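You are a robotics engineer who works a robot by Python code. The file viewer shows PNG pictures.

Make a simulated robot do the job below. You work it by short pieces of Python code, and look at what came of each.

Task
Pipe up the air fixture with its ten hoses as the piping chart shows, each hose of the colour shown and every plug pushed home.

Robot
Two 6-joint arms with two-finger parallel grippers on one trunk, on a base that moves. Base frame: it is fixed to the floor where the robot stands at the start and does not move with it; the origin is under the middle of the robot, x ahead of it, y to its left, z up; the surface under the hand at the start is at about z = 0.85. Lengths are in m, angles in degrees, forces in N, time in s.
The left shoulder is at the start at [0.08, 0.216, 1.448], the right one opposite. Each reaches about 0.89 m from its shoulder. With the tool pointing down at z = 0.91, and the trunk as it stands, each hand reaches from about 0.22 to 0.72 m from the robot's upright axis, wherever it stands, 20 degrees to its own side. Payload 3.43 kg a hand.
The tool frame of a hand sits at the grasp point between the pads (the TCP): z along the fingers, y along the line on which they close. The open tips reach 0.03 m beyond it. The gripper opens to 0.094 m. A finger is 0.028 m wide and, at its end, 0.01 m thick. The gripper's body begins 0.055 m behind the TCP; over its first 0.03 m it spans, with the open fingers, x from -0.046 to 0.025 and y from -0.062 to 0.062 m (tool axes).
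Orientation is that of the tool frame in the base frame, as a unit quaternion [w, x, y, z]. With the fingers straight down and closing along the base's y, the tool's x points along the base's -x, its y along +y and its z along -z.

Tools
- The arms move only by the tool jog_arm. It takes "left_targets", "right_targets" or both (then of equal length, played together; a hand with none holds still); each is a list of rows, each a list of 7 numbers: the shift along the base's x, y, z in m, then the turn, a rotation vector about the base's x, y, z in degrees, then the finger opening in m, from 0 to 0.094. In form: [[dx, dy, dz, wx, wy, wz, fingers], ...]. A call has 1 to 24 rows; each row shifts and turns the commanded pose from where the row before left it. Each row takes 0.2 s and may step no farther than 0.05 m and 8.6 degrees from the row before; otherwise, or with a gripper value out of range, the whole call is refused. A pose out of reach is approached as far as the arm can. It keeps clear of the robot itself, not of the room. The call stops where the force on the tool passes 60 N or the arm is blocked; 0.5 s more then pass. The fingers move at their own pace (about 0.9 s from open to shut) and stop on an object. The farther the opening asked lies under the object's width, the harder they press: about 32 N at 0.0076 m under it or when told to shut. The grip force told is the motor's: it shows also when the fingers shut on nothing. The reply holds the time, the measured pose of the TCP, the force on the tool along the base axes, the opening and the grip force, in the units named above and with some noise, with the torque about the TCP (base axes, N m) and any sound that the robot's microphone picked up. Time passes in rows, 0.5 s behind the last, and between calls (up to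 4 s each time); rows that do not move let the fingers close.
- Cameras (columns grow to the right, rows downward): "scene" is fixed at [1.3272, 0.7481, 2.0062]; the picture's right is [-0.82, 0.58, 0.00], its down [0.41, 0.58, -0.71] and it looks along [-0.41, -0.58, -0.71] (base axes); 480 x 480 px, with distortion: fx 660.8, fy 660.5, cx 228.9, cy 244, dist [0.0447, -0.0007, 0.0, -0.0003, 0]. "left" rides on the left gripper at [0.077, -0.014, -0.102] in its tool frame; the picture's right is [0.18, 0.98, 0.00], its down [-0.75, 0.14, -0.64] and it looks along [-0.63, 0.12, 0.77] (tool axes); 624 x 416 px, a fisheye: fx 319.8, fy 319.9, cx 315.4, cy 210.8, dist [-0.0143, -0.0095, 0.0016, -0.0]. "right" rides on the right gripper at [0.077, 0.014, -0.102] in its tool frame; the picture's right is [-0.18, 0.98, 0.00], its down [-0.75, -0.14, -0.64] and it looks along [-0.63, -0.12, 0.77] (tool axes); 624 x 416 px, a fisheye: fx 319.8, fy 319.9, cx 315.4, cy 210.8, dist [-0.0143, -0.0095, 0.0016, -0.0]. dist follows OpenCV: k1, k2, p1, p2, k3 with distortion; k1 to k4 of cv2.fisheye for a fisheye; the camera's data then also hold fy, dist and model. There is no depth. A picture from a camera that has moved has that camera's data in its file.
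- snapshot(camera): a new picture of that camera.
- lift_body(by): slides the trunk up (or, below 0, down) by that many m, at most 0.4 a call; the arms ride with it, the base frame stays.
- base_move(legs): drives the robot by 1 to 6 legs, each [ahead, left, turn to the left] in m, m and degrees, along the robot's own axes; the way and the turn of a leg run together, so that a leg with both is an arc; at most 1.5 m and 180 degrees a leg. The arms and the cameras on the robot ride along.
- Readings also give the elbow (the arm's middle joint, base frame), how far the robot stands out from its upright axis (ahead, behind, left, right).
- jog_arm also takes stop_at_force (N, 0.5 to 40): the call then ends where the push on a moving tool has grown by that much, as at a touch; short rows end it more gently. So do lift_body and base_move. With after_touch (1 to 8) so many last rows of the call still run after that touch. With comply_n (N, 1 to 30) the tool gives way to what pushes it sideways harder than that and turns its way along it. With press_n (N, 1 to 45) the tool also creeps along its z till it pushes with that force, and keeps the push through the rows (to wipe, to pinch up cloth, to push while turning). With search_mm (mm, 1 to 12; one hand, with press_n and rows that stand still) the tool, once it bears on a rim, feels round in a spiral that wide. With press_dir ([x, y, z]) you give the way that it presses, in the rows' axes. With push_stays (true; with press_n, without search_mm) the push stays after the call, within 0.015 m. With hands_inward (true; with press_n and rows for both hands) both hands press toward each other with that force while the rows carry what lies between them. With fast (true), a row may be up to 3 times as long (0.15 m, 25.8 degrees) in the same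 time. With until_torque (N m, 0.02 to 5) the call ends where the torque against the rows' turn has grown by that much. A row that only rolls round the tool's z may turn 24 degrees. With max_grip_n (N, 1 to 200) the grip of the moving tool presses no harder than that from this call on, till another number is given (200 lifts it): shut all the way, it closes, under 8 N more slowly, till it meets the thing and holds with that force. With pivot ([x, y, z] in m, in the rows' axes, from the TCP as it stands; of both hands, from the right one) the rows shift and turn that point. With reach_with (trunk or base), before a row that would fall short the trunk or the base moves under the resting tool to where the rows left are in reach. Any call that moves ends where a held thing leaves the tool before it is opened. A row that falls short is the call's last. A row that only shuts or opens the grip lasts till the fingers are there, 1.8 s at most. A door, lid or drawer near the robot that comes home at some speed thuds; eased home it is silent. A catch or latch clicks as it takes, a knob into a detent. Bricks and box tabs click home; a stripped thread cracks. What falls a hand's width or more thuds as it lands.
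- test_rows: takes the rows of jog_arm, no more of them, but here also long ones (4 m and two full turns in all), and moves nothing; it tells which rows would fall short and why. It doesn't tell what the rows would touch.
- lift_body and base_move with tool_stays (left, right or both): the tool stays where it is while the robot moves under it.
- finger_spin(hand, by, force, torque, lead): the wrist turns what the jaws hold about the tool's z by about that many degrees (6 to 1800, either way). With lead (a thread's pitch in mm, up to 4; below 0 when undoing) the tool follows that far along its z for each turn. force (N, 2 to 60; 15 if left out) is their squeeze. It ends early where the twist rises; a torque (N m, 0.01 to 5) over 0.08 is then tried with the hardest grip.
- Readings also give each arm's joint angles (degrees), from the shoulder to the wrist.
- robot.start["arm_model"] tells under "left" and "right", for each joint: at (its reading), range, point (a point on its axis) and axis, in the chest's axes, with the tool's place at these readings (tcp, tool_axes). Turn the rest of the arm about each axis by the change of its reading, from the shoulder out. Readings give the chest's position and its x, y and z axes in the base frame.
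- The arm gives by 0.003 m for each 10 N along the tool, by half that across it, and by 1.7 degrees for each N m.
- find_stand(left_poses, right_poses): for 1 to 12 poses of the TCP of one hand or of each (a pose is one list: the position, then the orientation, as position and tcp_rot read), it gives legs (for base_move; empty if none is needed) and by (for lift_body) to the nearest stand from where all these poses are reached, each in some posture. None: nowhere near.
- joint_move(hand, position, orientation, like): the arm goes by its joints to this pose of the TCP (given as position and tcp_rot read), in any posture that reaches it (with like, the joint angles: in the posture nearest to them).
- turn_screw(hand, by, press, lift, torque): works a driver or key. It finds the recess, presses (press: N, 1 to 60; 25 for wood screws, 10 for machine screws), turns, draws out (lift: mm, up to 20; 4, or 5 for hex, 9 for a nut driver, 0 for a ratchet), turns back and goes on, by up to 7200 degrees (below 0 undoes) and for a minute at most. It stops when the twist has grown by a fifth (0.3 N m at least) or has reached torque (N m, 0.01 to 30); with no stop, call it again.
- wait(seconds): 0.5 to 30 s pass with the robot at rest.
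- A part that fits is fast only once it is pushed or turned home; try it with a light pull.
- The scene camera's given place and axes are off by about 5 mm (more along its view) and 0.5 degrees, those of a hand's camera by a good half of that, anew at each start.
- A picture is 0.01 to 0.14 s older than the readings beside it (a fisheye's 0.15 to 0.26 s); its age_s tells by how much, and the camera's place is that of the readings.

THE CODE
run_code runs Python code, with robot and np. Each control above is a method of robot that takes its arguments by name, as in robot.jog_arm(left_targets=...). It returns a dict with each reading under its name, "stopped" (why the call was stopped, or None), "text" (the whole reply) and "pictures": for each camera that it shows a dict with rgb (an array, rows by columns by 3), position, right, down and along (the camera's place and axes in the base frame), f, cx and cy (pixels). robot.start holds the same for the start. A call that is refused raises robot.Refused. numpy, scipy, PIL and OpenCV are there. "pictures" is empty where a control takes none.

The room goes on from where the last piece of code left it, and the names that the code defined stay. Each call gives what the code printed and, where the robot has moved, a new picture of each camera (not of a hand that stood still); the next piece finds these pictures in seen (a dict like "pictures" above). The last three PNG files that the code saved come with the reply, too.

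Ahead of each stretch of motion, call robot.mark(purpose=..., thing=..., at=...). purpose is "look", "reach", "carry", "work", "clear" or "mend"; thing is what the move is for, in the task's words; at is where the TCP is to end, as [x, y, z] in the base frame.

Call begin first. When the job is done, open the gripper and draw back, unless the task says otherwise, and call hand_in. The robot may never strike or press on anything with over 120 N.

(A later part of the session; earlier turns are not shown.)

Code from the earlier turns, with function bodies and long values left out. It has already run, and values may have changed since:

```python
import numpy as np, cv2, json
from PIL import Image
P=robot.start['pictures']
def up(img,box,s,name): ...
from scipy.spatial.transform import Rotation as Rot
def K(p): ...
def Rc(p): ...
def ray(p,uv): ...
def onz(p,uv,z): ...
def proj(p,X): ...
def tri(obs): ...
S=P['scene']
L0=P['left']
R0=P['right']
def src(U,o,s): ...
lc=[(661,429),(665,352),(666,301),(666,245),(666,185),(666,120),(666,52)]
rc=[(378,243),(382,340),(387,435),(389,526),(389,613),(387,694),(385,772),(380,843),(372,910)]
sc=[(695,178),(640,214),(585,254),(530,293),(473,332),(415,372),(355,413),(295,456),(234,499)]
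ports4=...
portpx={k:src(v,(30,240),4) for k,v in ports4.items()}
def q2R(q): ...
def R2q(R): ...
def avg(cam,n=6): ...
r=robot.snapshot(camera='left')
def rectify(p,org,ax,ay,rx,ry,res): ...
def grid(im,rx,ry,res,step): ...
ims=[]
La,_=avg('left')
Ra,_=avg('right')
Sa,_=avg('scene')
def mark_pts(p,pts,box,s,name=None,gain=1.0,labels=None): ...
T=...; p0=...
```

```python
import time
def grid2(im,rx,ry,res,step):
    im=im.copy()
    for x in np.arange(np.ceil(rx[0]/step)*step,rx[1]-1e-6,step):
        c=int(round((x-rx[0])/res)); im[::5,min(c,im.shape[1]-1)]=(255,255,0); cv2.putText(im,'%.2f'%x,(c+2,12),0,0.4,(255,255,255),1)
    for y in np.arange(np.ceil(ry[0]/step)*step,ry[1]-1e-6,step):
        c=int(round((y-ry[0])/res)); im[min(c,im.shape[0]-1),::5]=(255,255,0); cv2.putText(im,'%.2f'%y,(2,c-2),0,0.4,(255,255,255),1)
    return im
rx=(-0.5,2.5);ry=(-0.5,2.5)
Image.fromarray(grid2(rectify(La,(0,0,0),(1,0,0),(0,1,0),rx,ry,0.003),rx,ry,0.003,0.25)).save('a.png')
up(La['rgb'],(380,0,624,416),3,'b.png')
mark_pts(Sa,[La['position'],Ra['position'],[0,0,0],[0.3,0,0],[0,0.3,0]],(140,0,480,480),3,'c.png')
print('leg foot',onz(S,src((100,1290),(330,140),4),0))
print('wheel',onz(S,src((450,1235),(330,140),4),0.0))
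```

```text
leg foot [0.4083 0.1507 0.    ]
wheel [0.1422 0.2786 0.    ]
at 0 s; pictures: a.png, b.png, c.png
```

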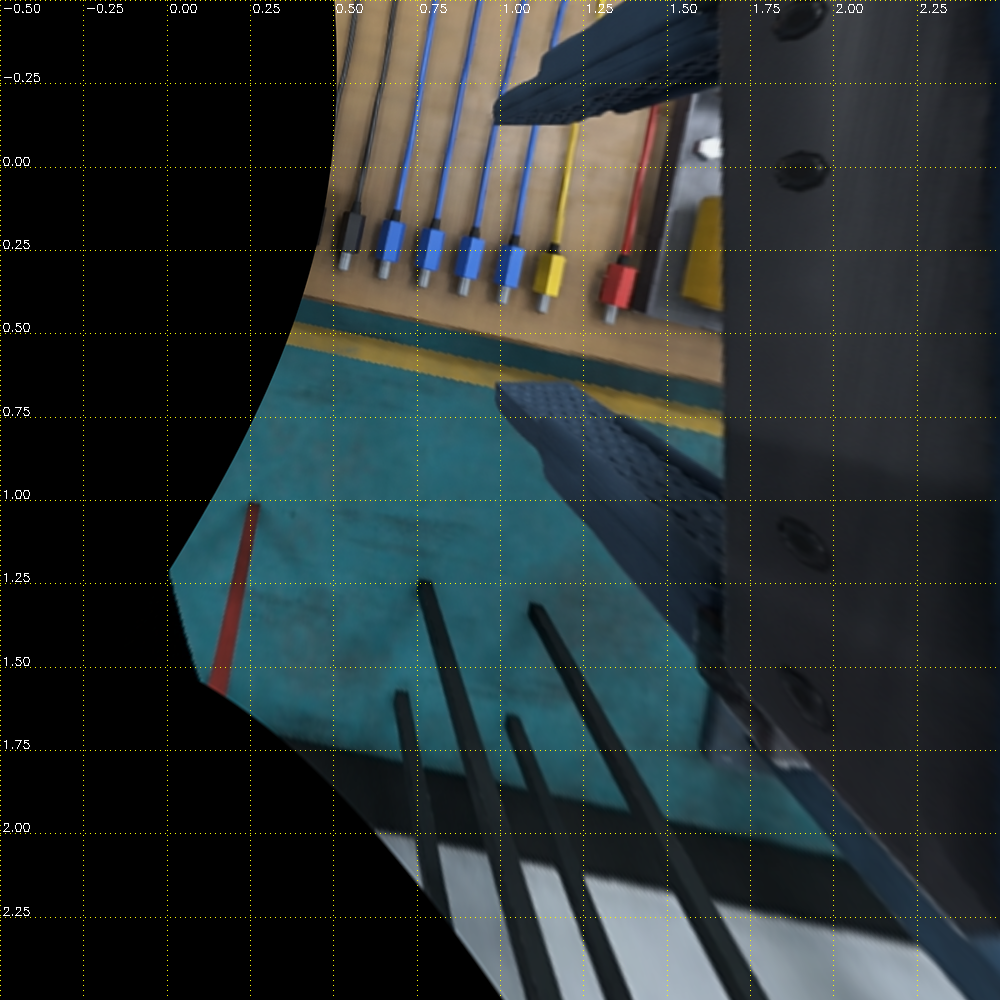

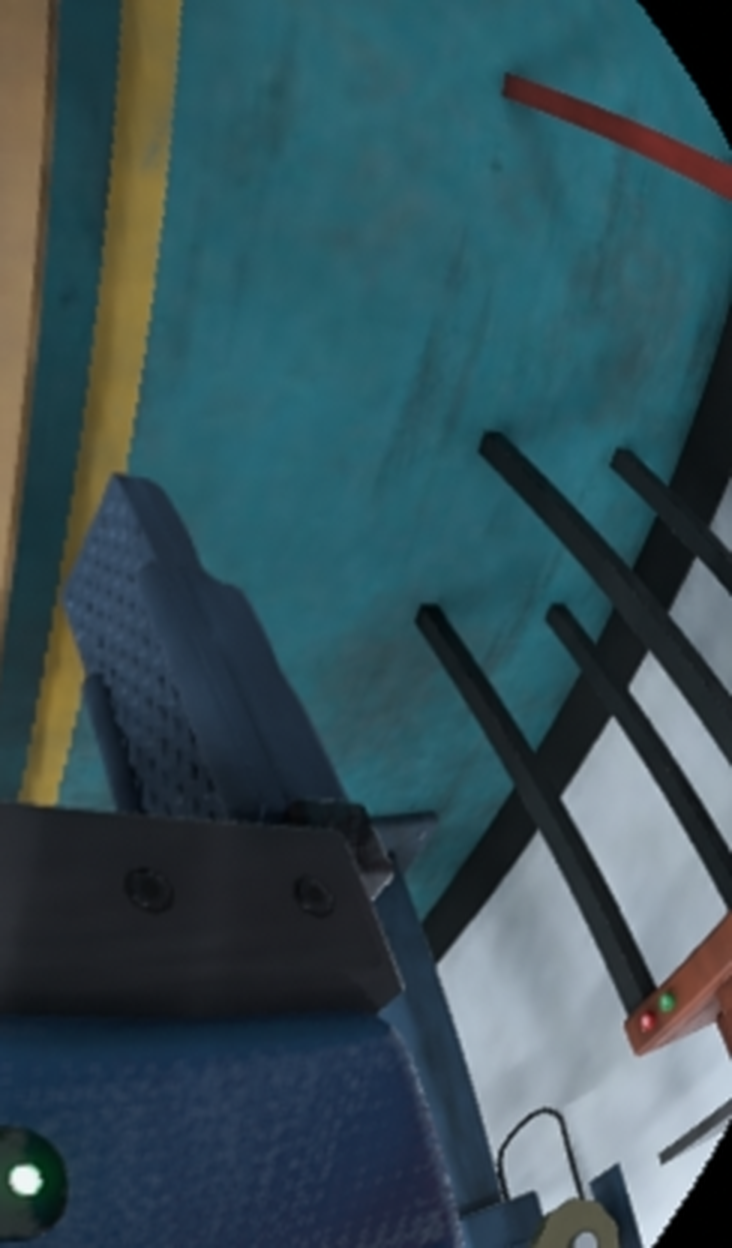

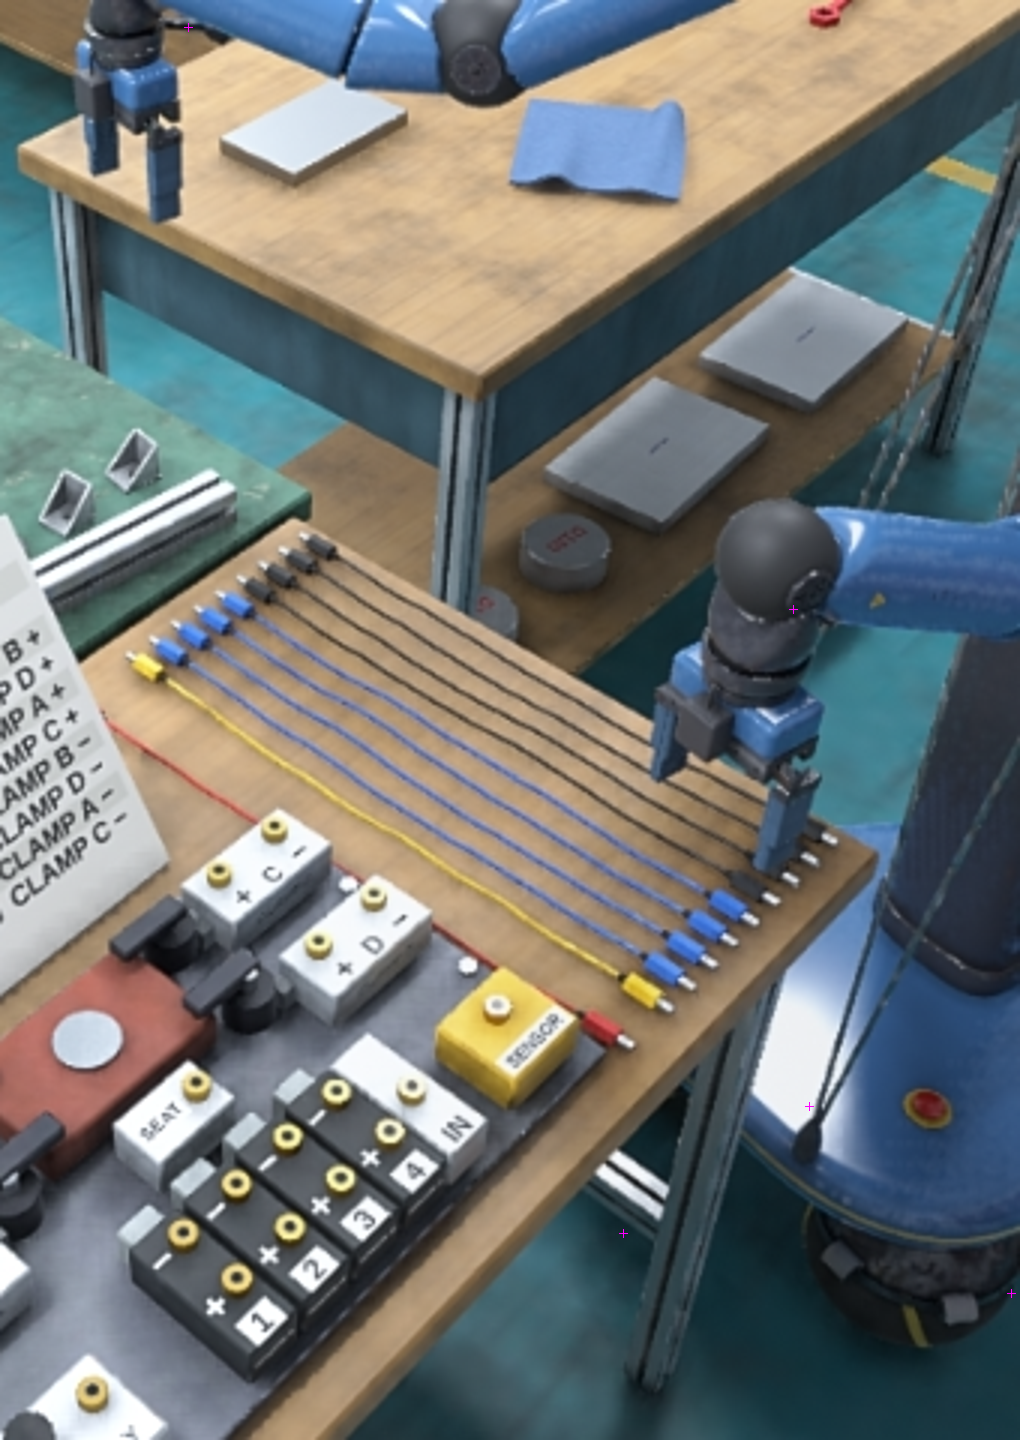

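```python
AM=robot.start['arm_model']
def rodr(ax,a):
    x,y,z=ax;c,s=np.cos(a),np.sin(a);C=1-c
    return np.array([[c+x*x*C,x*y*C-z*s,x*z*C+y*s],[y*x*C+z*s,c+y*y*C,y*z*C-x*s],[z*x*C-y*s,z*y*C+x*s,c+z*z*C]])
JI=[0,1,3,4,5,6]
MOD={}
for h in AM:
    m=AM[h]; ax=np.array(m['axis'])[JI]; ax/=np.linalg.norm(ax,axis=1)[:,None]
    U,_,Vt=np.linalg.svd(np.array(m['tool_axes']).T)
    MOD[h]=dict(ax=ax,pt=np.array(m['point'])[JI],q0=np.array(m['at'])[JI],lim=np.array(m['range'])[JI],tcp=np.array(m['tcp']),R=U@Vt)
def fk(h,q,full=False):
    m=MOD[h];R=np.eye(3);t=np.zeros(3);ps=[];as_=[]
    for i in range(6):
        ps.append(R@m['pt'][i]+t);as_.append(R@m['ax'][i])
        Ri=rodr(m['ax'][i],np.radians(q[i]-m['q0'][i])); t=t+R@(m['pt'][i]-Ri@m['pt'][i]); R=R@Ri
    if full: return R@m['tcp']+t,R@m['R'],np.array(ps),np.array(as_)
    return R@m['tcp']+t,R@m['R']
for h in MOD:
    p,R,ps,as_=fk(h,[0]*6,True); print(h,p,'\n',R,'\n',ps,'\n',as_)
    p,R,ps,as_=fk(h,[10,0,90,0,0,0],True); print(h,p,'\n',R)
```

```text
left [ 0.0798  0.2157 -0.8849] 
 [[-1.      0.0001  0.0002]
 [ 0.0001  1.     -0.0002]
 [-0.0002 -0.0002 -1.    ]] 
 [[ 0.0796  0.2158  0.1021]
 [ 0.0796  0.2158  0.0002]
 [ 0.1167  0.2158 -0.3623]
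 [ 0.0798  0.2158 -0.4639]
 [ 0.0798  0.2157 -0.6799]
 [ 0.0798  0.2157 -0.7499]] 
 [[-0.0002  0.0001  1.    ]
 [ 0.     -1.      0.0001]
 [ 0.     -1.      0.0001]
 [-0.0003  0.0002  1.    ]
 [-0.0001 -1.      0.0002]
 [-0.0002  0.0002  1.    ]]
left [ 0.6308  0.3129 -0.3992] 
 [[ 0.0002 -0.1736  0.9848]
 [-0.      0.9848  0.1736]
 [-1.     -0.0001  0.0002]]
right [ 0.0799 -0.2156 -0.8847] 
 [[-1.     -0.      0.0002]
 [-0.      1.      0.    ]
 [-0.0002  0.     -1.    ]] 
 [[ 0.0796 -0.2154  0.1021]
 [ 0.0796 -0.2154  0.0003]
 [ 0.1167 -0.2154 -0.3622]
 [ 0.0797 -0.2154 -0.4638]
 [ 0.0798 -0.2155 -0.6797]
 [ 0.0798 -0.2155 -0.7497]] 
 [[ 0.0002 -0.0001 -1.    ]
 [-0.     -1.      0.0001]
 [-0.     -1.      0.0001]
 [ 0.0002 -0.0001 -1.    ]
 [ 0.0001 -1.      0.0001]
 [ 0.0002  0.     -1.    ]]
right [ 0.6307 -0.3127 -0.399 ] 
 [[ 0.0002  0.1736  0.9848]
 [-0.0001  0.9848 -0.1736]
 [-1.     -0.0001  0.0002]]
at 0 s; pictures: none, as the robot has not moved
```

```python
def Rz(a): a=np.radians(a);return np.array([[np.cos(a),-np.sin(a),0],[np.sin(a),np.cos(a),0],[0,0,1]])
def Ry(a): a=np.radians(a);return np.array([[np.cos(a),0,np.sin(a)],[0,1,0],[-np.sin(a),0,np.cos(a)]])
def Rx(a): a=np.radians(a);return np.array([[1,0,0],[0,np.cos(a),-np.sin(a)],[0,np.sin(a),np.cos(a)]])
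R00=np.diag([-1.,1,-1]);L1=np.hypot(.0371,.3625);A1=np.degrees(np.arctan2(.0371,.3625));L2=np.hypot(.0369,.3176);A2=np.degrees(np.arctan2(.0369,.3176))
LIM=np.array([[-107,107],[-66,124],[2,147],[-164,164],[-115,115],[-172,172]],float)
def wrap(a): return (a+180)%360-180
def ikc(h,p,R):
    s=1 if h=='left' else -1
    w=p-0.205*R[:,2]-np.array([0.0796,0.2156*s,0.0002])
    yaw=np.degrees(np.arctan2(w[1],w[0]));r=np.hypot(w[0],w[1]);D=np.hypot(r,w[2])
    c=(D*D-L1*L1-L2*L2)/(2*L1*L2)
    if abs(c)>1: return []
    e=np.degrees(np.arccos(c));g=np.degrees(np.arctan2(r,-w[2]))
    b=np.degrees(np.arctan2(L2*np.sin(np.radians(e)),L1+L2*np.cos(np.radians(e))))
    q2=g-b-A1;q4=e+A1+A2
    M=(Rz(yaw)@Ry(-(q2+q4))).T@R@R00
    t=np.degrees(np.arccos(np.clip(M[2,2],-1,1)));a=np.degrees(np.arctan2(M[1,2],M[0,2]));cc=np.degrees(np.arctan2(M[2,1],-M[2,0]))
    return [np.array([s*yaw,q2,q4,s*a,-t,s*cc]),np.array([s*yaw,q2,q4,s*wrap(a+180),t,s*wrap(cc+180)])]
def margin(q):
    m=np.minimum(q-LIM[:,0],LIM[:,1]-q); m[2]=min(q[2]-20,147-q[2]); return m.min()
for h in MOD: print(ikc(h,MOD[h]['tcp'],MOD[h]['R']),MOD[h]['q0'])
# table frame: X=u along the front edge, Y=-v (toward the robot's later place), origin at the corner
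PHI=11.8;ORG=np.array([0.347,0.176,0]);RT=Rz(PHI)
def W(u,v,z=0.): return ORG+RT@np.array([u,-v,z])
def UV(p): q=RT.T@(np.array(p)-ORG); return np.array([q[0],-q[1],q[2]])
def dirv(az): # azimuth 0 = +v (into the table), +90 = +u (left as seen from the front)
    a=np.radians(az); return RT@np.array([np.sin(a),-np.cos(a),0])
def toolR(a,w,th):
    t=np.radians(th); z=a*np.cos(t)-w*np.sin(t); x=a*np.sin(t)+w*np.cos(t); return np.array([x,np.cross(z,x),z]).T
UP=np.array([0,0,1.])
def Rpick(az,th): return toolR(dirv(az),UP,th)
def Rins(az,th): return toolR(-UP,-dirv(az),th)   # tool points along azimuth az and down
def ikw(h,p,R,st):
    u,v,hd,zc=st; Rb=Rz(PHI-90+hd); return ikc(h,Rb.T@(p-W(u,v,zc)),Rb.T@R)
def best(h,p,R,st):
    s=ikw(h,p,R,st)
    if not s: return -99,None
    s=sorted(s,key=lambda q:-margin(q)); return margin(s[0]),s[0]
for k,v in portpx.items(): print(k,UV(onz(S,v,0.90)))
print(UV([0.4813,-0.372,.857]),UV([0.773,-0.3185,.857]),UV([0.4633,0.139,.857]),UV([0.64,0.174,.857]))
print([UV(x) for x in ([1.2123,-0.039,.85],[0.8013,-0.1263,.85],[1.2256,0.0022,0.862],[0.6503,0.2064,0.862],[0,0,0],[0.77,1.25,0])])
```

```text
[array([ -10.7651,   16.287 ,   97.5776,    0.0038, -113.8522,   10.7667]), array([ -10.7651,   16.287 ,   97.5776, -179.9962,  113.8522, -169.2333])] [ -10.79   16.29   97.57    0.   -113.86   10.79]
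[array([  49.4685,   51.0669,   55.6729,    0.0052, -106.7279,  -49.4727]), array([  49.4685,   51.0669,   55.6729, -179.9948,  106.7279,  130.5273])] [  49.48   51.09   55.61    0.   -106.7   -49.49]
B+ [0.7897 0.3236 0.9   ]
B- [0.7297 0.3233 0.9   ]
A+ [0.789  0.2252 0.9   ]
A- [0.7295 0.2244 0.9   ]
C+ [0.395  0.3223 0.9   ]
C- [0.3341 0.3228 0.9   ]
D+ [0.3949 0.2244 0.9   ]
D- [0.3339 0.2246 0.9   ]
SEAT [0.5407 0.2038 0.9   ]
SENSOR [0.3517 0.0968 0.9   ]
IN [0.4448 0.0962 0.9   ]
4- [0.4808 0.1313 0.9   ]
4+ [0.4804 0.085  0.9   ]
3- [0.5293 0.1317 0.9   ]
3+ [0.529  0.0848 0.9   ]
2- [0.5775 0.1313 0.9   ]
2+ [0.5772 0.0846 0.9   ]
1- [0.6262 0.1312 0.9   ]
1+ [0.6258 0.0848 0.9   ]
SUPPLY [0.7377 0.0963 0.9   ]
[0.0194 0.5639 0.857 ] [0.3159 0.5712 0.857 ] [0.1063 0.06   0.857 ] [0.2864 0.0619 0.857 ]
[array([0.803 , 0.3874, 0.85  ]), array([0.3829, 0.3888, 0.85  ]), array([0.8245, 0.3498, 0.862 ]), array([0.3031, 0.0323, 0.862 ]), array([-0.3757,  0.1013,  0.    ]), array([ 0.6337, -0.9648,  0.    ])]
at 0 s; pictures: none, as the robot has not moved
```

```python
def grip_off(th,c1a=-0.004,c1w=-0.0062):
    t=np.radians(th); a=np.array([np.sin(t),0,np.cos(t)]); w=np.array([np.cos(t),0,-np.sin(t)])
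    return np.array([-0.014,0,0.03])-c1a*a-c1w*w   # plug centre in tool frame
def tcp_for(pc,R,th): return pc-R@grip_off(th)
th=40
ZC=np.arange(1.05,1.51,0.05)
def bestz(h,p,R,u,v,hd):
    r=[(best(h,p,R,(u,v,hd,z))[0],z) for z in ZC]; return max(r)
def far(u): R=Rpick(0,th); return tcp_for(W(u,0.565,0.857),R,th),R
def near(u): R=Rpick(180,th); return tcp_for(W(u,0.06,0.857),R,th),R
for hf,hn in(('right','left'),('left','right')):
  for hu in (0.025,0.24):
    out=[]
    for u in np.arange(-0.3,0.61,0.05):
      for v in(-0.33,-0.28):
        for hd in range(-60,61,15):
            a=bestz(hf,*far(hu),u,v,hd);b=bestz(hn,*near(hu),u,v,hd)
            m=min(a[0],b[0])
            if m>0: out.append((round(m),round(u,2),v,hd,round(a[1],2),round(b[1],2),round(a[0]),round(b[0])))
    print(hf,'far',hu,len(out)); print(sorted(out,reverse=True)[:8]); print(sorted(out,key=lambda x:-x[1])[:8])
```

```text
right far 0.025 13
[(9, np.float64(0.1), -0.28, -15, np.float64(1.1), np.float64(1.5), 9, 11), (4, np.float64(0.15), -0.28, -15, np.float64(1.15), np.float64(1.45), 4, 4), (4, np.float64(-0.0), -0.28, 0, np.float64(1.2), np.float64(1.5), 20, 4), (4, np.float64(-0.05), -0.28, 0, np.float64(1.1), np.float64(1.5), 21, 4), (3, np.float64(0.15), -0.28, 0, np.float64(1.3), np.float64(1.4), 7, 3), (3, np.float64(0.05), -0.28, -15, np.float64(1.05), np.float64(1.5), 3, 4), (2, np.float64(-0.05), -0.28, 15, np.float64(1.25), np.float64(1.45), 26, 2), (1, np.float64(0.35), -0.28, -15, np.float64(1.15), np.float64(1.25), 3, 1)]
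[(1, np.float64(0.35), -0.28, -15, np.float64(1.15), np.float64(1.25), 3, 1), (1, np.float64(0.2), -0.28, 0, np.float64(1.35), np.float64(1.35), 2, 1), (1, np.float64(0.15), -0.33, 0, np.float64(1.2), np.float64(1.35), 4, 1), (4, np.float64(0.15), -0.28, -15, np.float64(1.15), np.float64(1.45), 4, 4), (3, np.float64(0.15), -0.28, 0, np.float64(1.3), np.float64(1.4), 7, 3), (9, np.float64(0.1), -0.28, -15, np.float64(1.1), np.float64(1.5), 9, 11), (1, np.float64(0.1), -0.28, 0, np.float64(1.3), np.float64(1.45), 14, 1), (3, np.float64(0.05), -0.28, -15, np.float64(1.05), np.float64(1.5), 3, 4)]
right far 0.24 9
[(8, np.float64(0.3), -0.28, -15, np.float64(1.1), np.float64(1.5), 10, 8), (8, np.float64(0.2), -0.28, 0, np.float64(1.15), np.float64(1.5), 20, 8), (6, np.float64(0.3), -0.28, 0, np.float64(1.25), np.float64(1.45), 13, 6), (3, np.float64(0.15), -0.28, 0, np.float64(1.05), np.float64(1.5), 19, 3), (2, np.float64(0.4), -0.28, -15, np.float64(1.2), np.float64(1.45), 2, 9), (2, np.float64(0.35), -0.28, -15, np.float64(1.15), np.float64(1.45), 6, 2), (2, np.float64(0.3), -0.33, 0, np.float64(1.15), np.float64(1.4), 11, 2), (0, np.float64(0.35), -0.28, 0, np.float64(1.3), np.float64(1.4), 9, 0)]
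[(2, np.float64(0.4), -0.28, -15, np.float64(1.2), np.float64(1.45), 2, 9), (2, np.float64(0.35), -0.28, -15, np.float64(1.15), np.float64(1.45), 6, 2), (0, np.float64(0.35), -0.28, 0, np.float64(1.3), np.float64(1.4), 9, 0), (2, np.float64(0.3), -0.33, 0, np.float64(1.15), np.float64(1.4), 11, 2), (8, np.float64(0.3), -0.28, -15, np.float64(1.1), np.float64(1.5), 10, 8), (6, np.float64(0.3), -0.28, 0, np.float64(1.25), np.float64(1.45), 13, 6), (8, np.float64(0.2), -0.28, 0, np.float64(1.15), np.float64(1.5), 20, 8), (3, np.float64(0.15), -0.28, 0, np.float64(1.05), np.float64(1.5), 19, 3)]
left far 0.025 13
[(9, np.float64(-0.05), -0.28, 15, np.float64(1.1), np.float64(1.5), 9, 11), (4, np.float64(0.1), -0.28, 0, np.float64(1.1), np.float64(1.5), 21, 4), (4, np.float64(0.05), -0.28, 0, np.float64(1.2), np.float64(1.5), 20, 4), (4, np.float64(-0.1), -0.28, 15, np.float64(1.15), np.float64(1.45), 4, 4), (3, np.float64(-0.0), -0.28, 15, np.float64(1.05), np.float64(1.5), 3, 4), (3, np.float64(-0.1), -0.28, 0, np.float64(1.3), np.float64(1.4), 7, 3), (2, np.float64(0.1), -0.28, -15, np.float64(1.25), np.float64(1.45), 26, 2), (1, np.float64(-0.05), -0.28, 0, np.float64(1.3), np.float64(1.45), 14, 1)]
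[(0, np.float64(0.15), -0.28, 0, np.float64(1.05), np.float64(1.5), 0, 1), (2, np.float64(0.1), -0.28, -15, np.float64(1.25), np.float64(1.45), 26, 2), (4, np.float64(0.1), -0.28, 0, np.float64(1.1), np.float64(1.5), 21, 4), (4, np.float64(0.05), -0.28, 0, np.float64(1.2), np.float64(1.5), 20, 4), (0, np.float64(-0.0), -0.28, 0, np.float64(1.25), np.float64(1.45), 18, 0), (3, np.float64(-0.0), -0.28, 15, np.float64(1.05), np.float64(1.5), 3, 4), (1, np.float64(-0.05), -0.28, 0, np.float64(1.3), np.float64(1.45), 14, 1), (9, np.float64(-0.05), -0.28, 15, np.float64(1.1), np.float64(1.5), 9, 11)]
left far 0.24 8
[(7, np.float64(0.15), -0.28, 15, np.float64(1.15), np.float64(1.5), 8, 7), (6, np.float64(0.3), -0.28, 0, np.float64(1.1), np.float64(1.5), 20, 6), (6, np.float64(0.2), -0.28, 15, np.float64(1.05), np.float64(1.5), 9, 6), (3, np.float64(0.3), -0.28, -15, np.float64(1.3), np.float64(1.45), 24, 3), (3, np.float64(0.1), -0.28, 15, np.float64(1.2), np.float64(1.45), 3, 7), (2, np.float64(0.2), -0.28, 0, np.float64(1.25), np.float64(1.45), 16, 2), (1, np.float64(0.35), -0.28, 0, np.float64(1.05), np.float64(1.5), 11, 1), (1, np.float64(-0.05), -0.28, 15, np.float64(1.2), np.float64(1.3), 1, 3)]
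[(1, np.float64(0.35), -0.28, 0, np.float64(1.05), np.float64(1.5), 11, 1), (3, np.float64(0.3), -0.28, -15, np.float64(1.3), np.float64(1.45), 24, 3), (6, np.float64(0.3), -0.28, 0, np.float64(1.1), np.float64(1.5), 20, 6), (2, np.float64(0.2), -0.28, 0, np.float64(1.25), np.float64(1.45), 16, 2), (6, np.float64(0.2), -0.28, 15, np.float64(1.05), np.float64(1.5), 9, 6), (7, np.float64(0.15), -0.28, 15, np.float64(1.15), np.float64(1.5), 8, 7), (3, np.float64(0.1), -0.28, 15, np.float64(1.2), np.float64(1.45), 3, 7), (1, np.float64(-0.05), -0.28, 15, np.float64(1.2), np.float64(1.3), 1, 3)]
at 0 s; pictures: none, as the robot has not moved
```

```python
PORT={k:UV(onz(S,v,0.90)) for k,v in portpx.items()}
def links(h,q,st):
    u,v,hd,zc=st; Rb=Rz(PHI-90+hd); p,R,ps,_=fk(h,q,True); o=W(u,v,zc)
    return [o+Rb@x for x in(ps[1],ps[2],ps[4],p)]
def segd(a,b,c,d):
    t=np.linspace(0,1,8)[:,None]; A=a+(b-a)*t;B=c+(d-c)*t
    return np.linalg.norm(A[:,None]-B[None],axis=2).min()
def armgap(lL,lR): return min(segd(lL[i],lL[i+1],lR[j],lR[j+1]) for i in range(3) for j in range(3))
def standok(u,v): return np.hypot(max(-u,0),max(-v,0))>=0.295 and v<=0.33
th=40
def pickeval(hu,st,du=0):
    a,qa=best('left',*near(hu),st);b,qb=best('right',*far(hu+du),st)
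    if min(a,b)<0: return -99,None
    lL,lR=links('left',qa,st),links('right',qb,st)
    if min(lL[1][2],lR[1][2])<0.97: return -50,None
    return min(a,b),(qa,qb,armgap(lL,lR))
stands=[(u,v,hd) for u in np.arange(-0.5,0.01,0.05) for v in np.arange(-0.35,0.34,0.05) for hd in range(0,121,10) if standok(u,v)]
PK={}
for hu in(0.025,0.13,0.24):
    out=[]
    for s in stands:
        r=max((pickeval(hu,s+(z,))[0],z) for z in(1.25,1.35,1.45,1.5))
        if r[0]>5: out.append((round(r[0]),round(float(s[0]),2),round(float(s[1]),2),s[2],r[1]))
    PK[hu]=out
    print(hu,len(out),sorted(out,reverse=True)[:6]); print('  most front',sorted([o for o in out if o[0]>=10],key=lambda x:x[2]-x[1])[:8])
print(pickeval(0.24,(-0.376,0.101,90-PHI,1.447)),pickeval(0.025,(-0.376,0.101,90-PHI,1.447)))
```

```text
0.025 163 [(28, -0.3, 0.3, 30, 1.45), (26, -0.3, 0.25, 30, 1.45), (24, -0.3, 0.3, 50, 1.5), (24, -0.45, 0.3, 90, 1.5), (23, -0.3, 0.3, 40, 1.45), (23, -0.35, 0.3, 120, 1.5)]
  most front [(10, -0.35, -0.0, 70, 1.5), (10, -0.35, 0.05, 80, 1.5), (11, -0.3, 0.1, 100, 1.5), (11, -0.3, 0.1, 120, 1.45), (12, -0.35, 0.1, 90, 1.5), (17, -0.3, 0.15, 0, 1.35), (14, -0.3, 0.15, 110, 1.5), (10, -0.4, 0.05, 70, 1.5)]
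0.13 92 [(25, -0.35, 0.3, 90, 1.5), (22, -0.3, 0.3, 100, 1.5), (22, -0.35, 0.25, 90, 1.5), (21, -0.3, 0.25, 100, 1.5), (21, -0.4, 0.3, 90, 1.45), (20, -0.3, 0.3, 120, 1.45)]
  most front [(11, -0.3, 0.05, 70, 1.5), (13, -0.3, 0.1, 80, 1.5), (11, -0.3, 0.15, 80, 1.5), (15, -0.3, 0.15, 90, 1.5), (11, -0.3, 0.15, 100, 1.45), (15, -0.35, 0.15, 80, 1.5), (13, -0.35, 0.15, 90, 1.45), (10, -0.3, 0.2, 70, 1.5)]
0.24 29 [(23, -0.3, 0.3, 90, 1.45), (19, -0.3, 0.25, 90, 1.45), (16, -0.3, 0.25, 80, 1.45), (15, -0.3, 0.25, 110, 1.35), (15, -0.3, 0.2, 80, 1.45), (15, -0.4, 0.3, 90, 1.35)]
  most front [(14, -0.3, 0.15, 80, 1.45), (15, -0.3, 0.2, 80, 1.45), (11, -0.35, 0.2, 90, 1.35), (16, -0.3, 0.25, 80, 1.45), (19, -0.3, 0.25, 90, 1.45), (15, -0.3, 0.25, 110, 1.35), (11, -0.35, 0.25, 90, 1.35), (23, -0.3, 0.3, 90, 1.45)]
(-99, None) (-99, None)
at 0 s; pictures: none, as the robot has not moved
```

```python
def farT(u,th): R=Rpick(0,th); return tcp_for(W(u,0.565,0.857),R,th),R
def nearT(u,th): R=Rpick(180,th); return tcp_for(W(u,0.06,0.857),R,th),R
def pick2(hu,st,tn,tf,hn='left',hf='right'):
    a,qa=best(hn,*nearT(hu,tn),st)
    if a<0: return -99,None
    b,qb=best(hf,*farT(hu,tf),st)
    if b<0: return -99,None
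    lL,lR=links(hn,qa,st),links(hf,qb,st)
    if min(lL[1][2],lR[1][2])<0.97: return -50,None
    return min(a,b),(qa,qb,armgap(lL,lR))
stands=[(u,v,hd) for u in np.arange(-0.4,0.5,0.05) for v in np.arange(-0.35,0.34,0.05) for hd in range(-30,101,10) if standok(u,v) and np.hypot(max(-u,0),max(-v,0))<0.37]
for tn,tf in((45,45),(50,45),(55,40)):
  for hu in(0.025,0.24):
    out=[]
    for s in stands:
        r=max(((pick2(hu,s+(z,),tn,tf),z) for z in(1.15,1.25,1.35,1.45,1.5)),key=lambda x:x[0][0])
        if r[0][0]>=6: out.append((round(r[0][0]),round(float(s[0]),2),round(float(s[1]),2),s[2],r[1],round(float(r[0][1][2]),2)))
    print(tn,tf,hu,len(out),'most front',sorted(out,key=lambda x:x[2]-x[1])[:7])
```

```text
45 45 0.025 77 most front [(10, -0.3, -0.05, 70, 1.5, 0.16), (7, -0.35, -0.05, 60, 1.5, 0.17), (9, -0.3, -0.0, 80, 1.5, 0.16), (8, -0.3, -0.0, 100, 1.45, 0.13), (7, -0.35, -0.0, 70, 1.5, 0.17), (9, -0.35, -0.0, 90, 1.45, 0.16), (9, -0.3, 0.05, 90, 1.5, 0.16)]
45 45 0.24 24 most front [(7, -0.3, -0.0, 80, 1.35, 0.17), (7, -0.3, 0.1, 80, 1.45, 0.18), (15, -0.3, 0.15, 80, 1.45, 0.18), (10, -0.3, 0.15, 100, 1.35, 0.18), (12, -0.35, 0.15, 90, 1.35, 0.18), (15, -0.3, 0.2, 80, 1.45, 0.18), (17, -0.3, 0.2, 90, 1.45, 0.18)]
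50 45 0.025 93 most front [(8, -0.3, -0.1, 60, 1.5, 0.17), (7, -0.35, -0.1, 70, 1.45, 0.16), (8, -0.3, -0.05, 70, 1.5, 0.17), (7, -0.3, -0.05, 80, 1.5, 0.16), (8, -0.3, -0.05, 90, 1.45, 0.14), (6, -0.35, -0.05, 60, 1.5, 0.18), (13, -0.35, -0.05, 70, 1.5, 0.18)]
50 45 0.24 28 most front [(8, -0.3, 0.05, 90, 1.35, 0.19), (9, -0.35, 0.05, 80, 1.35, 0.2), (17, -0.3, 0.1, 80, 1.45, 0.2), (12, -0.3, 0.1, 100, 1.35, 0.2), (8, -0.35, 0.1, 90, 1.35, 0.2), (15, -0.3, 0.15, 80, 1.45, 0.2), (13, -0.3, 0.15, 90, 1.45, 0.2)]
55 40 0.025 109 most front [(10, -0.25, -0.2, 60, 1.45, 0.14), (10, -0.3, -0.15, 70, 1.45, 0.15), (8, -0.3, -0.1, 60, 1.5, 0.17), (14, -0.3, -0.1, 70, 1.5, 0.16), (8, -0.3, -0.1, 80, 1.45, 0.15), (8, -0.3, -0.05, 70, 1.5, 0.17), (13, -0.3, -0.05, 80, 1.5, 0.16)]
55 40 0.24 30 most front [(8, -0.3, -0.05, 80, 1.35, 0.19), (13, -0.3, 0.05, 80, 1.45, 0.2), (6, -0.3, 0.05, 90, 1.35, 0.2), (8, -0.35, 0.05, 80, 1.35, 0.2), (16, -0.3, 0.1, 80, 1.45, 0.2), (11, -0.3, 0.1, 100, 1.35, 0.2), (13, -0.35, 0.1, 90, 1.35, 0.2)]
at 0 s; pictures: none, as the robot has not moved
```

```python
TH=45
def insP(k,az,dz=0.013,th=45):
    R=Rins(az,th); P_=PORT[k]; return tcp_for(W(P_[0],P_[1],P_[2]+dz),R,th),R
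def azrange(h,k,st,mm=8):
    out=[]
    for az in range(-180,180,10):
        ok=True
        for dz in(0.013,0.09):
            s=ikw(h,*insP(k,az,dz),st)
            if not s or margin(s[0])<mm and margin(s[1])<mm: ok=False;break
            l=links(h,s[0],st)
            if l[1][2]<0.99: ok=False;break
        if ok: out.append(az)
    if not out: return '-'
    seg=np.split(np.array(out),np.where(np.diff(out)>10)[0]+1); return ' '.join('%d..%d'%(s[0],s[-1]) for s in seg)
for st in[(-0.3,0.2,90,1.45),(-0.3,0.2,90,1.3),(-0.3,0.15,80,1.35),(-0.28,0.15,80,1.25),(-0.21,-0.21,45,1.35),(0.1,-0.31,20,1.35),(0.3,-0.33,10,1.4),(0.45,-0.35,0,1.4),(0.6,-0.35,0,1.45)]:
    print(st)
    for h in('left','right'): print('  ',h,{k:azrange(h,k,st) for k in['SENSOR','SEAT','IN','4-','2-','1-','1+','C-','C+','D+','A-','B-','B+','SUPPLY']})
```

```text
(-0.3, 0.2, 90, 1.45)
   left {'SENSOR': '10..150', 'SEAT': '-', 'IN': '40..120', '4-': '60..100', '2-': '-', '1-': '-', '1+': '-', 'C-': '10..110', 'C+': '40..90', 'D+': '20..110', 'A-': '-', 'B-': '-', 'B+': '-', 'SUPPLY': '-'}
   right {'SENSOR': '70..170', 'SEAT': '-', 'IN': '-', '4-': '-', '2-': '-', '1-': '-', '1+': '-', 'C-': '-180..-180 20..170', 'C+': '40..160', 'D+': '60..160', 'A-': '-', 'B-': '-', 'B+': '-', 'SUPPLY': '-'}
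(-0.3, 0.2, 90, 1.3)
   left {'SENSOR': '10..20 140..140', 'SEAT': '60..90', 'IN': '10..150', '4-': '30..130', '2-': '-', '1-': '-', '1+': '-', 'C-': '-20..30 90..130', 'C+': '0..120', 'D+': '0..50 90..140', 'A-': '-', 'B-': '-', 'B+': '-', 'SUPPLY': '-'}
   right {'SENSOR': '-180..-170 50..90 140..170', 'SEAT': '90..120', 'IN': '70..160', '4-': '80..150', '2-': '-', '1-': '-', '1+': '-', 'C-': '160..160', 'C+': '-180..-180 20..60 140..170', 'D+': '-180..-180 30..70 140..170', 'A-': '-', 'B-': '-', 'B+': '-', 'SUPPLY': '-'}
(-0.3, 0.15, 80, 1.35)
   left {'SENSOR': '10..140', 'SEAT': '50..90', 'IN': '10..150', '4-': '20..130', '2-': '70..90', '1-': '-', '1+': '-', 'C-': '-20..130', 'C+': '0..110', 'D+': '-10..130', 'A-': '-', 'B-': '-', 'B+': '-', 'SUPPLY': '-'}
   right {'SENSOR': '50..170', 'SEAT': '-', 'IN': '90..140', '4-': '100..120', '2-': '-', '1-': '-', '1+': '-', 'C-': '-180..-180 10..170', 'C+': '30..160', 'D+': '40..160', 'A-': '-', 'B-': '-', 'B+': '-', 'SUPPLY': '-'}
(-0.28, 0.15, 80, 1.25)
   left {'SENSOR': '-', 'SEAT': '20..120', 'IN': '10..10 140..140', '4-': '0..20 120..150', '2-': '40..120', '1-': '60..90', '1+': '60..100', 'C-': '-10..-10 120..120', 'C+': '-20..10 110..130', 'D+': '0..0 130..130', 'A-': '-', 'B-': '-', 'B+': '-', 'SUPPLY': '-'}
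   right {'SENSOR': '-180..-170 40..60 170..170', 'SEAT': '80..130', 'IN': '60..160', '4-': '70..150', '2-': '-', '1-': '-', '1+': '-', 'C-': '-', 'C+': '20..30 160..170', 'D+': '-180..-180 30..50 160..170', 'A-': '-', 'B-': '-', 'B+': '-', 'SUPPLY': '-'}
(-0.21, -0.21, 45, 1.35)
   left {'SENSOR': '-20..110', 'SEAT': '10..80', 'IN': '-40..130', '4-': '-20..110', '2-': '10..90', '1-': '30..80', '1+': '20..90', 'C-': '-20..70', 'C+': '0..70', 'D+': '-30..100', 'A-': '-', 'B-': '-', 'B+': '-', 'SUPPLY': '-'}
   right {'SENSOR': '20..140', 'SEAT': '-', 'IN': '60..110', '4-': '-', '2-': '-', '1-': '-', '1+': '-', 'C-': '20..110', 'C+': '50..80', 'D+': '40..110', 'A-': '-', 'B-': '-', 'B+': '-', 'SUPPLY': '-'}
(0.1, -0.31, 20, 1.35)
   left {'SENSOR': '-', 'SEAT': '-50..90', 'IN': '-', '4-': '-40..-30 70..70', '2-': '-30..0 60..90', '1-': '-30..20 50..100', '1+': '-20..0 80..100', 'C-': '-70..70', 'C+': '-70..80', 'D+': '-60..70', 'A-': '-20..100', 'B-': '0..60', 'B+': '30..50', 'SUPPLY': '-30..120'}
   right {'SENSOR': '0..20 90..120', 'SEAT': '20..100', 'IN': '-10..140', '4-': '-10..140', '2-': '20..110', '1-': '40..90', '1+': '40..100', 'C-': '-30..110', 'C+': '-10..100', 'D+': '-30..130', 'A-': '-', 'B-': '-', 'B+': '-', 'SUPPLY': '-'}
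(0.3, -0.33, 10, 1.4)
   left {'SENSOR': '-80..40', 'SEAT': '-70..70', 'IN': '-70..40', '4-': '-70..50', '2-': '-50..70', '1-': '-50..70', '1+': '-40..70', 'C-': '-80..40', 'C+': '-80..50', 'D+': '-90..60', 'A-': '-60..100', 'B-': '-40..80', 'B+': '-30..80', 'SUPPLY': '-30..90'}
   right {'SENSOR': '-20..100', 'SEAT': '-30..120', 'IN': '-20..110', '4-': '-20..120', '2-': '-20..130', '1-': '-10..120', '1+': '-10..130', 'C-': '-60..100', 'C+': '-40..100', 'D+': '-40..110', 'A-': '-', 'B-': '-', 'B+': '-', 'SUPPLY': '30..100'}
(0.45, -0.35, 0, 1.4)
   left {'SENSOR': '-110..30', 'SEAT': '-80..50', 'IN': '-90..30', '4-': '-90..40', '2-': '-70..50', '1-': '-60..50', '1+': '-60..50', 'C-': '-80..20', 'C+': '-80..30', 'D+': '-120..60', 'A-': '-60..80', 'B-': '-70..80', 'B+': '-60..80', 'SUPPLY': '-40..70'}
   right {'SENSOR': '-40..70', 'SEAT': '-50..120', 'IN': '-30..90', '4-': '-30..100', '2-': '-40..120', '1-': '-40..130', '1+': '-30..120', 'C-': '-60..80', 'C+': '-60..90', 'D+': '-60..90', 'A-': '0..90', 'B-': '-', 'B+': '-', 'SUPPLY': '-10..120'}
(0.6, -0.35, 0, 1.45)
   left {'SENSOR': '-120..20', 'SEAT': '-110..50', 'IN': '-140..50', '4-': '-130..50', '2-': '-110..50', '1-': '-100..50', '1+': '-100..40', 'C-': '-', 'C+': '-40..-30', 'D+': '-90..10', 'A-': '-90..70', 'B-': '-70..60', 'B+': '-70..60', 'SUPPLY': '-80..50'}
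   right {'SENSOR': '-70..60', 'SEAT': '-60..100', 'IN': '-50..70', '4-': '-60..80', '2-': '-50..100', '1-': '-50..110', '1+': '-40..100', 'C-': '-70..60', 'C+': '-70..70', 'D+': '-80..80', 'A-': '-30..100', 'B-': '0..60', 'B+': '20..50', 'SUPPLY': '-40..130'}
at 0 s; pictures: none, as the robot has not moved
```

```python
from scipy.optimize import least_squares
r=robot.snapshot(camera='left'); print(r.keys())
for i in range(3):
    p=robot.snapshot(camera='left')['pictures']['left']; print(p['position'],p['right'],p['along'],p['age_s'])
def orth(M): U,_,Vt=np.linalg.svd(M); return U@Vt
def nomR(s):
    al=np.array([-0.6315,0.1178*s,0.7664]); r=np.array([0.1833*s,0.983,0]); al/=np.linalg.norm(al); r-=al*(r@al); r/=np.linalg.norm(r)
    return np.array([r,np.cross(al,r),al]).T
NOM={'left':(np.array([0.077,-0.014,-0.102]),nomR(1)),'right':(np.array([0.077,0.014,-0.102]),nomR(-1))}
print(NOM)
def mkcam(p,pos,R): q=dict(p); q['position']=np.array(pos);q['right'],q['down'],q['along']=R[:,0],R[:,1],R[:,2]; return q
def toolcam(h,c,p=None):
    t,R=NOM[h]; return mkcam(p if p is not None else P[h],t+c[:3],Rot.from_rotvec(c[3:6]).as_matrix()@R)
FC={'left':[((1,-1),src((461,148),(150,100),6)),((-1,-1),src((451,437),(150,100),6)),((1,1),src((231,347),(380,100),6)),((-1,1),src((127,597),(380,100),6))],
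    'right':[((1,-1),src((340,299),(150,100),6)),((-1,-1),src((455,572),(150,100),6)),((1,1),src((191,89),(380,100),6)),((-1,1),src((199,405),(380,100),6))]}
def res(x):
    out=[]
    for i,h in enumerate(('left','right')):
        c=x[6*i:6*i+6];cam=toolcam(h,c)
        for (sx,sy),uv in FC[h]: out+=list((proj(cam,[sx*x[12],sy*x[14],x[13]])-uv)/0.4)
        out+=list(c[:3]/0.003)+list(c[3:]/0.005)
    out+=[(x[12]-0.0135)/0.001,(x[13]-0.03)/0.001,(x[14]-0.047)/0.0005]
    return out
sol=least_squares(res,np.r_[np.zeros(12),0.0135,0.03,0.047],x_scale=1e-3); print(sol.x*1000,np.round(sol.fun,1))
CAL={'left':sol.x[:6].copy(),'right':sol.x[6:12].copy()}
cam=toolcam('left',CAL['left'])
for uv in[(157,237),(131,305),(493,279),(513,333)]:
    d=ray(cam,uv); print(cam['position']+d*(0.025-cam['position'][0])/d[0])
```

```text
dict_keys(['stopped', 'text', 'taken', 'pictures'])
[0.4381 0.1181 1.1015] [-0.1824  0.9832  0.0007] [ 0.6308  0.1175 -0.767 ] 0.219
[0.4381 0.1181 1.1015] [-0.1824  0.9832  0.0007] [ 0.6308  0.1175 -0.767 ] 0.219
[0.4381 0.1181 1.1015] [-0.1824  0.9832  0.0007] [ 0.6308  0.1175 -0.767 ] 0.219
{'left': (array([ 0.077, -0.014, -0.102]), array([[ 0.1833, -0.7534, -0.6315],
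       [ 0.983 ,  0.1405,  0.1178],
       [-0.    , -0.6424,  0.7664]])), 'right': (array([ 0.077,  0.014, -0.102]), array([[-0.1833, -0.7534, -0.6315],
       [ 0.983 , -0.1405, -0.1178],
       [ 0.    , -0.6424,  0.7664]]))}
[ 3.1481 -3.2076 -2.223   2.0635 -0.4858 -0.9837 -4.9133  1.598   4.8984  0.7921  0.2494 -1.338  13.6905 29.7027 47.1894] [ 0.2  0.2 -0.2  0.   0.5 -1.  -0.5  0.7  1.  -1.1 -0.7  0.4 -0.1 -0.2  0.2 -0.1 -0.2  0.2 -0.   0.8  0.  -0.9 -1.6  0.5  1.6  0.2  0.  -0.3  0.2 -0.3  0.4]
[ 0.025  -0.0452 -0.0555]
[ 0.025  -0.0444 -0.0749]
[ 0.025   0.0442 -0.056 ]
[ 0.025   0.0439 -0.0741]
at 0 s; pictures: none, as the robot has not moved
```

```python
def toolpose(h,p):
    t,R=NOM[h]; Rt=orth(Rc(p))@R.T; return np.array(p['position'])-Rt@t,Rt
def cal(h,p,c=None):
    c=CAL[h] if c is None else c
    pt,Rt=toolpose(h,p); t,R=NOM[h]
    return mkcam(p,pt+Rt@(t+c[:3]),Rt@Rot.from_rotvec(c[3:6]).as_matrix()@R)
Lc,Rc_=cal('left',La),cal('right',Ra)
nearO=list(zip(lc,[(325,742),(433,642),(491,584),(548,527),(605,470),(661,413),(715,362)]))
farO=list(zip(rc,sc))
def scam(c): return mkcam(Sa,np.array(Sa['position'])+c[:3],Rot.from_rotvec(c[3:6]).as_matrix()@orth(Rc(Sa)))
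def res(x):
    s=scam(x);o=[]
    for a,b in nearO: o+=list((proj(s,onz(Lc,src(a,(0,0),2),x[6]))-src(b,(300,250),8))/0.5)
    for a,b in farO: o+=list((proj(s,onz(Rc_,src(a,(480,0),5),x[6]))-src(b,(160,160),8))/0.8)
    return o+list(x[:3]/0.006)+list(x[3:6]/0.009)+[(x[6]-0.857)/0.004]
sol=least_squares(res,np.r_[np.zeros(6),0.857],x_scale=1e-3);print(sol.x*1000,np.round(sol.fun,1))
SC=sol.x[:6];zp=sol.x[6];Sc=scam(SC)
for a,b in nearO: print(UV(onz(Lc,src(a,(0,0),2),zp)),UV(onz(Sc,src(b,(300,250),8),zp)))
for a,b in farO: print(UV(onz(Rc_,src(a,(480,0),5),zp)),UV(onz(Sc,src(b,(160,160),8),zp)))
print(UV(onz(Rc_,src((352,1067),(480,0),5),zp)))
for k,v in portpx.items(): print(k,UV(onz(Sc,v,0.90)))
print('sensor top corners',[UV(onz(Sc,src(u,(300,250),8),0.893)) for u in[(60,577),(258,708),(90,868)]],'plate',UV(onz(Sc,src((335,800),(300,250),8),0.862)))
rx=(-0.05,0.95);ry=(-0.05,0.65)
Image.fromarray(grid2(rectify(Sc,W(0,0,0.90),RT[:,0],-RT[:,1],rx,ry,0.0008),rx,ry,0.0008,0.1)[::-1,::-1]).save('a.png')
```

```text
[ -3.878  -10.4966  -2.9496  -4.4763  -1.2778   6.3807 856.9323] [ 0.1 -1.   0.  -0.6  0.2 -0.3  0.1 -0.2 -0.3  0.3 -0.4  0.9 -0.1  0.2  0.7  0.1  0.4 -0.   0.2 -0.2 -0.1 -0.1 -0.3  0.1 -0.2  0.2 -0.1  0.6  0.1  0.4 -0.
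  0.1 -0.6 -1.7 -0.5 -0.5 -0.1  0.7 -0. ]
[0.2849 0.0676 0.8569] [0.286  0.0669 0.8569]
[0.2381 0.0661 0.8569] [0.2388 0.0656 0.8569]
[0.211  0.0659 0.8569] [0.2115 0.0658 0.8569]
[0.1839 0.066  0.8569] [0.1842 0.0659 0.8569]
[0.157  0.0661 0.8569] [0.1564 0.0661 0.8569]
[0.1297 0.0661 0.8569] [0.1282 0.0665 0.8569]
[0.1022 0.066  0.8569] [0.1018 0.066  0.8569]
[0.0222 0.5738 0.8569] [0.023  0.5752 0.8569]
[0.0492 0.5754 0.8569] [0.0498 0.576  0.8569]
[0.0769 0.5755 0.8569] [0.0777 0.5754 0.8569]
[0.1046 0.5755 0.8569] [0.1048 0.5751 0.8569]
[0.1325 0.5754 0.8569] [0.1319 0.5753 0.8569]
[0.16   0.5753 0.8569] [0.1592 0.5753 0.8569]
[0.1883 0.5743 0.8569] [0.1868 0.5756 0.8569]
[0.2155 0.5741 0.8569] [0.2147 0.5751 0.8569]
[0.2424 0.5747 0.8569] [0.2423 0.5749 0.8569]
[0.3141 0.5744 0.8569]
B+ [0.7885 0.3401 0.9   ]
B- [0.7284 0.3402 0.9   ]
A+ [0.7873 0.2415 0.9   ]
A- [0.7278 0.2411 0.9   ]
C+ [0.3938 0.3413 0.9   ]
C- [0.333  0.3421 0.9   ]
D+ [0.3933 0.2431 0.9   ]
D- [0.3324 0.2437 0.9   ]
SEAT [0.539  0.2216 0.9   ]
SENSOR [0.3498 0.1156 0.9   ]
IN [0.4428 0.1144 0.9   ]
4- [0.4788 0.1493 0.9   ]
4+ [0.4782 0.103  0.9   ]
3- [0.5273 0.1494 0.9   ]
3+ [0.5268 0.1025 0.9   ]
2- [0.5755 0.1488 0.9   ]
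2+ [0.575 0.102 0.9  ]
1- [0.6242 0.1484 0.9   ]
1+ [0.6235 0.1018 0.9   ]
SUPPLY [0.7353 0.1127 0.9   ]
sensor top corners [array([0.3149, 0.1375, 0.893 ]), array([0.3137, 0.073 , 0.893 ]), array([0.3833, 0.0736, 0.893 ])] plate [0.3029 0.0519 0.862 ]
at 0 s; pictures: a.png
```

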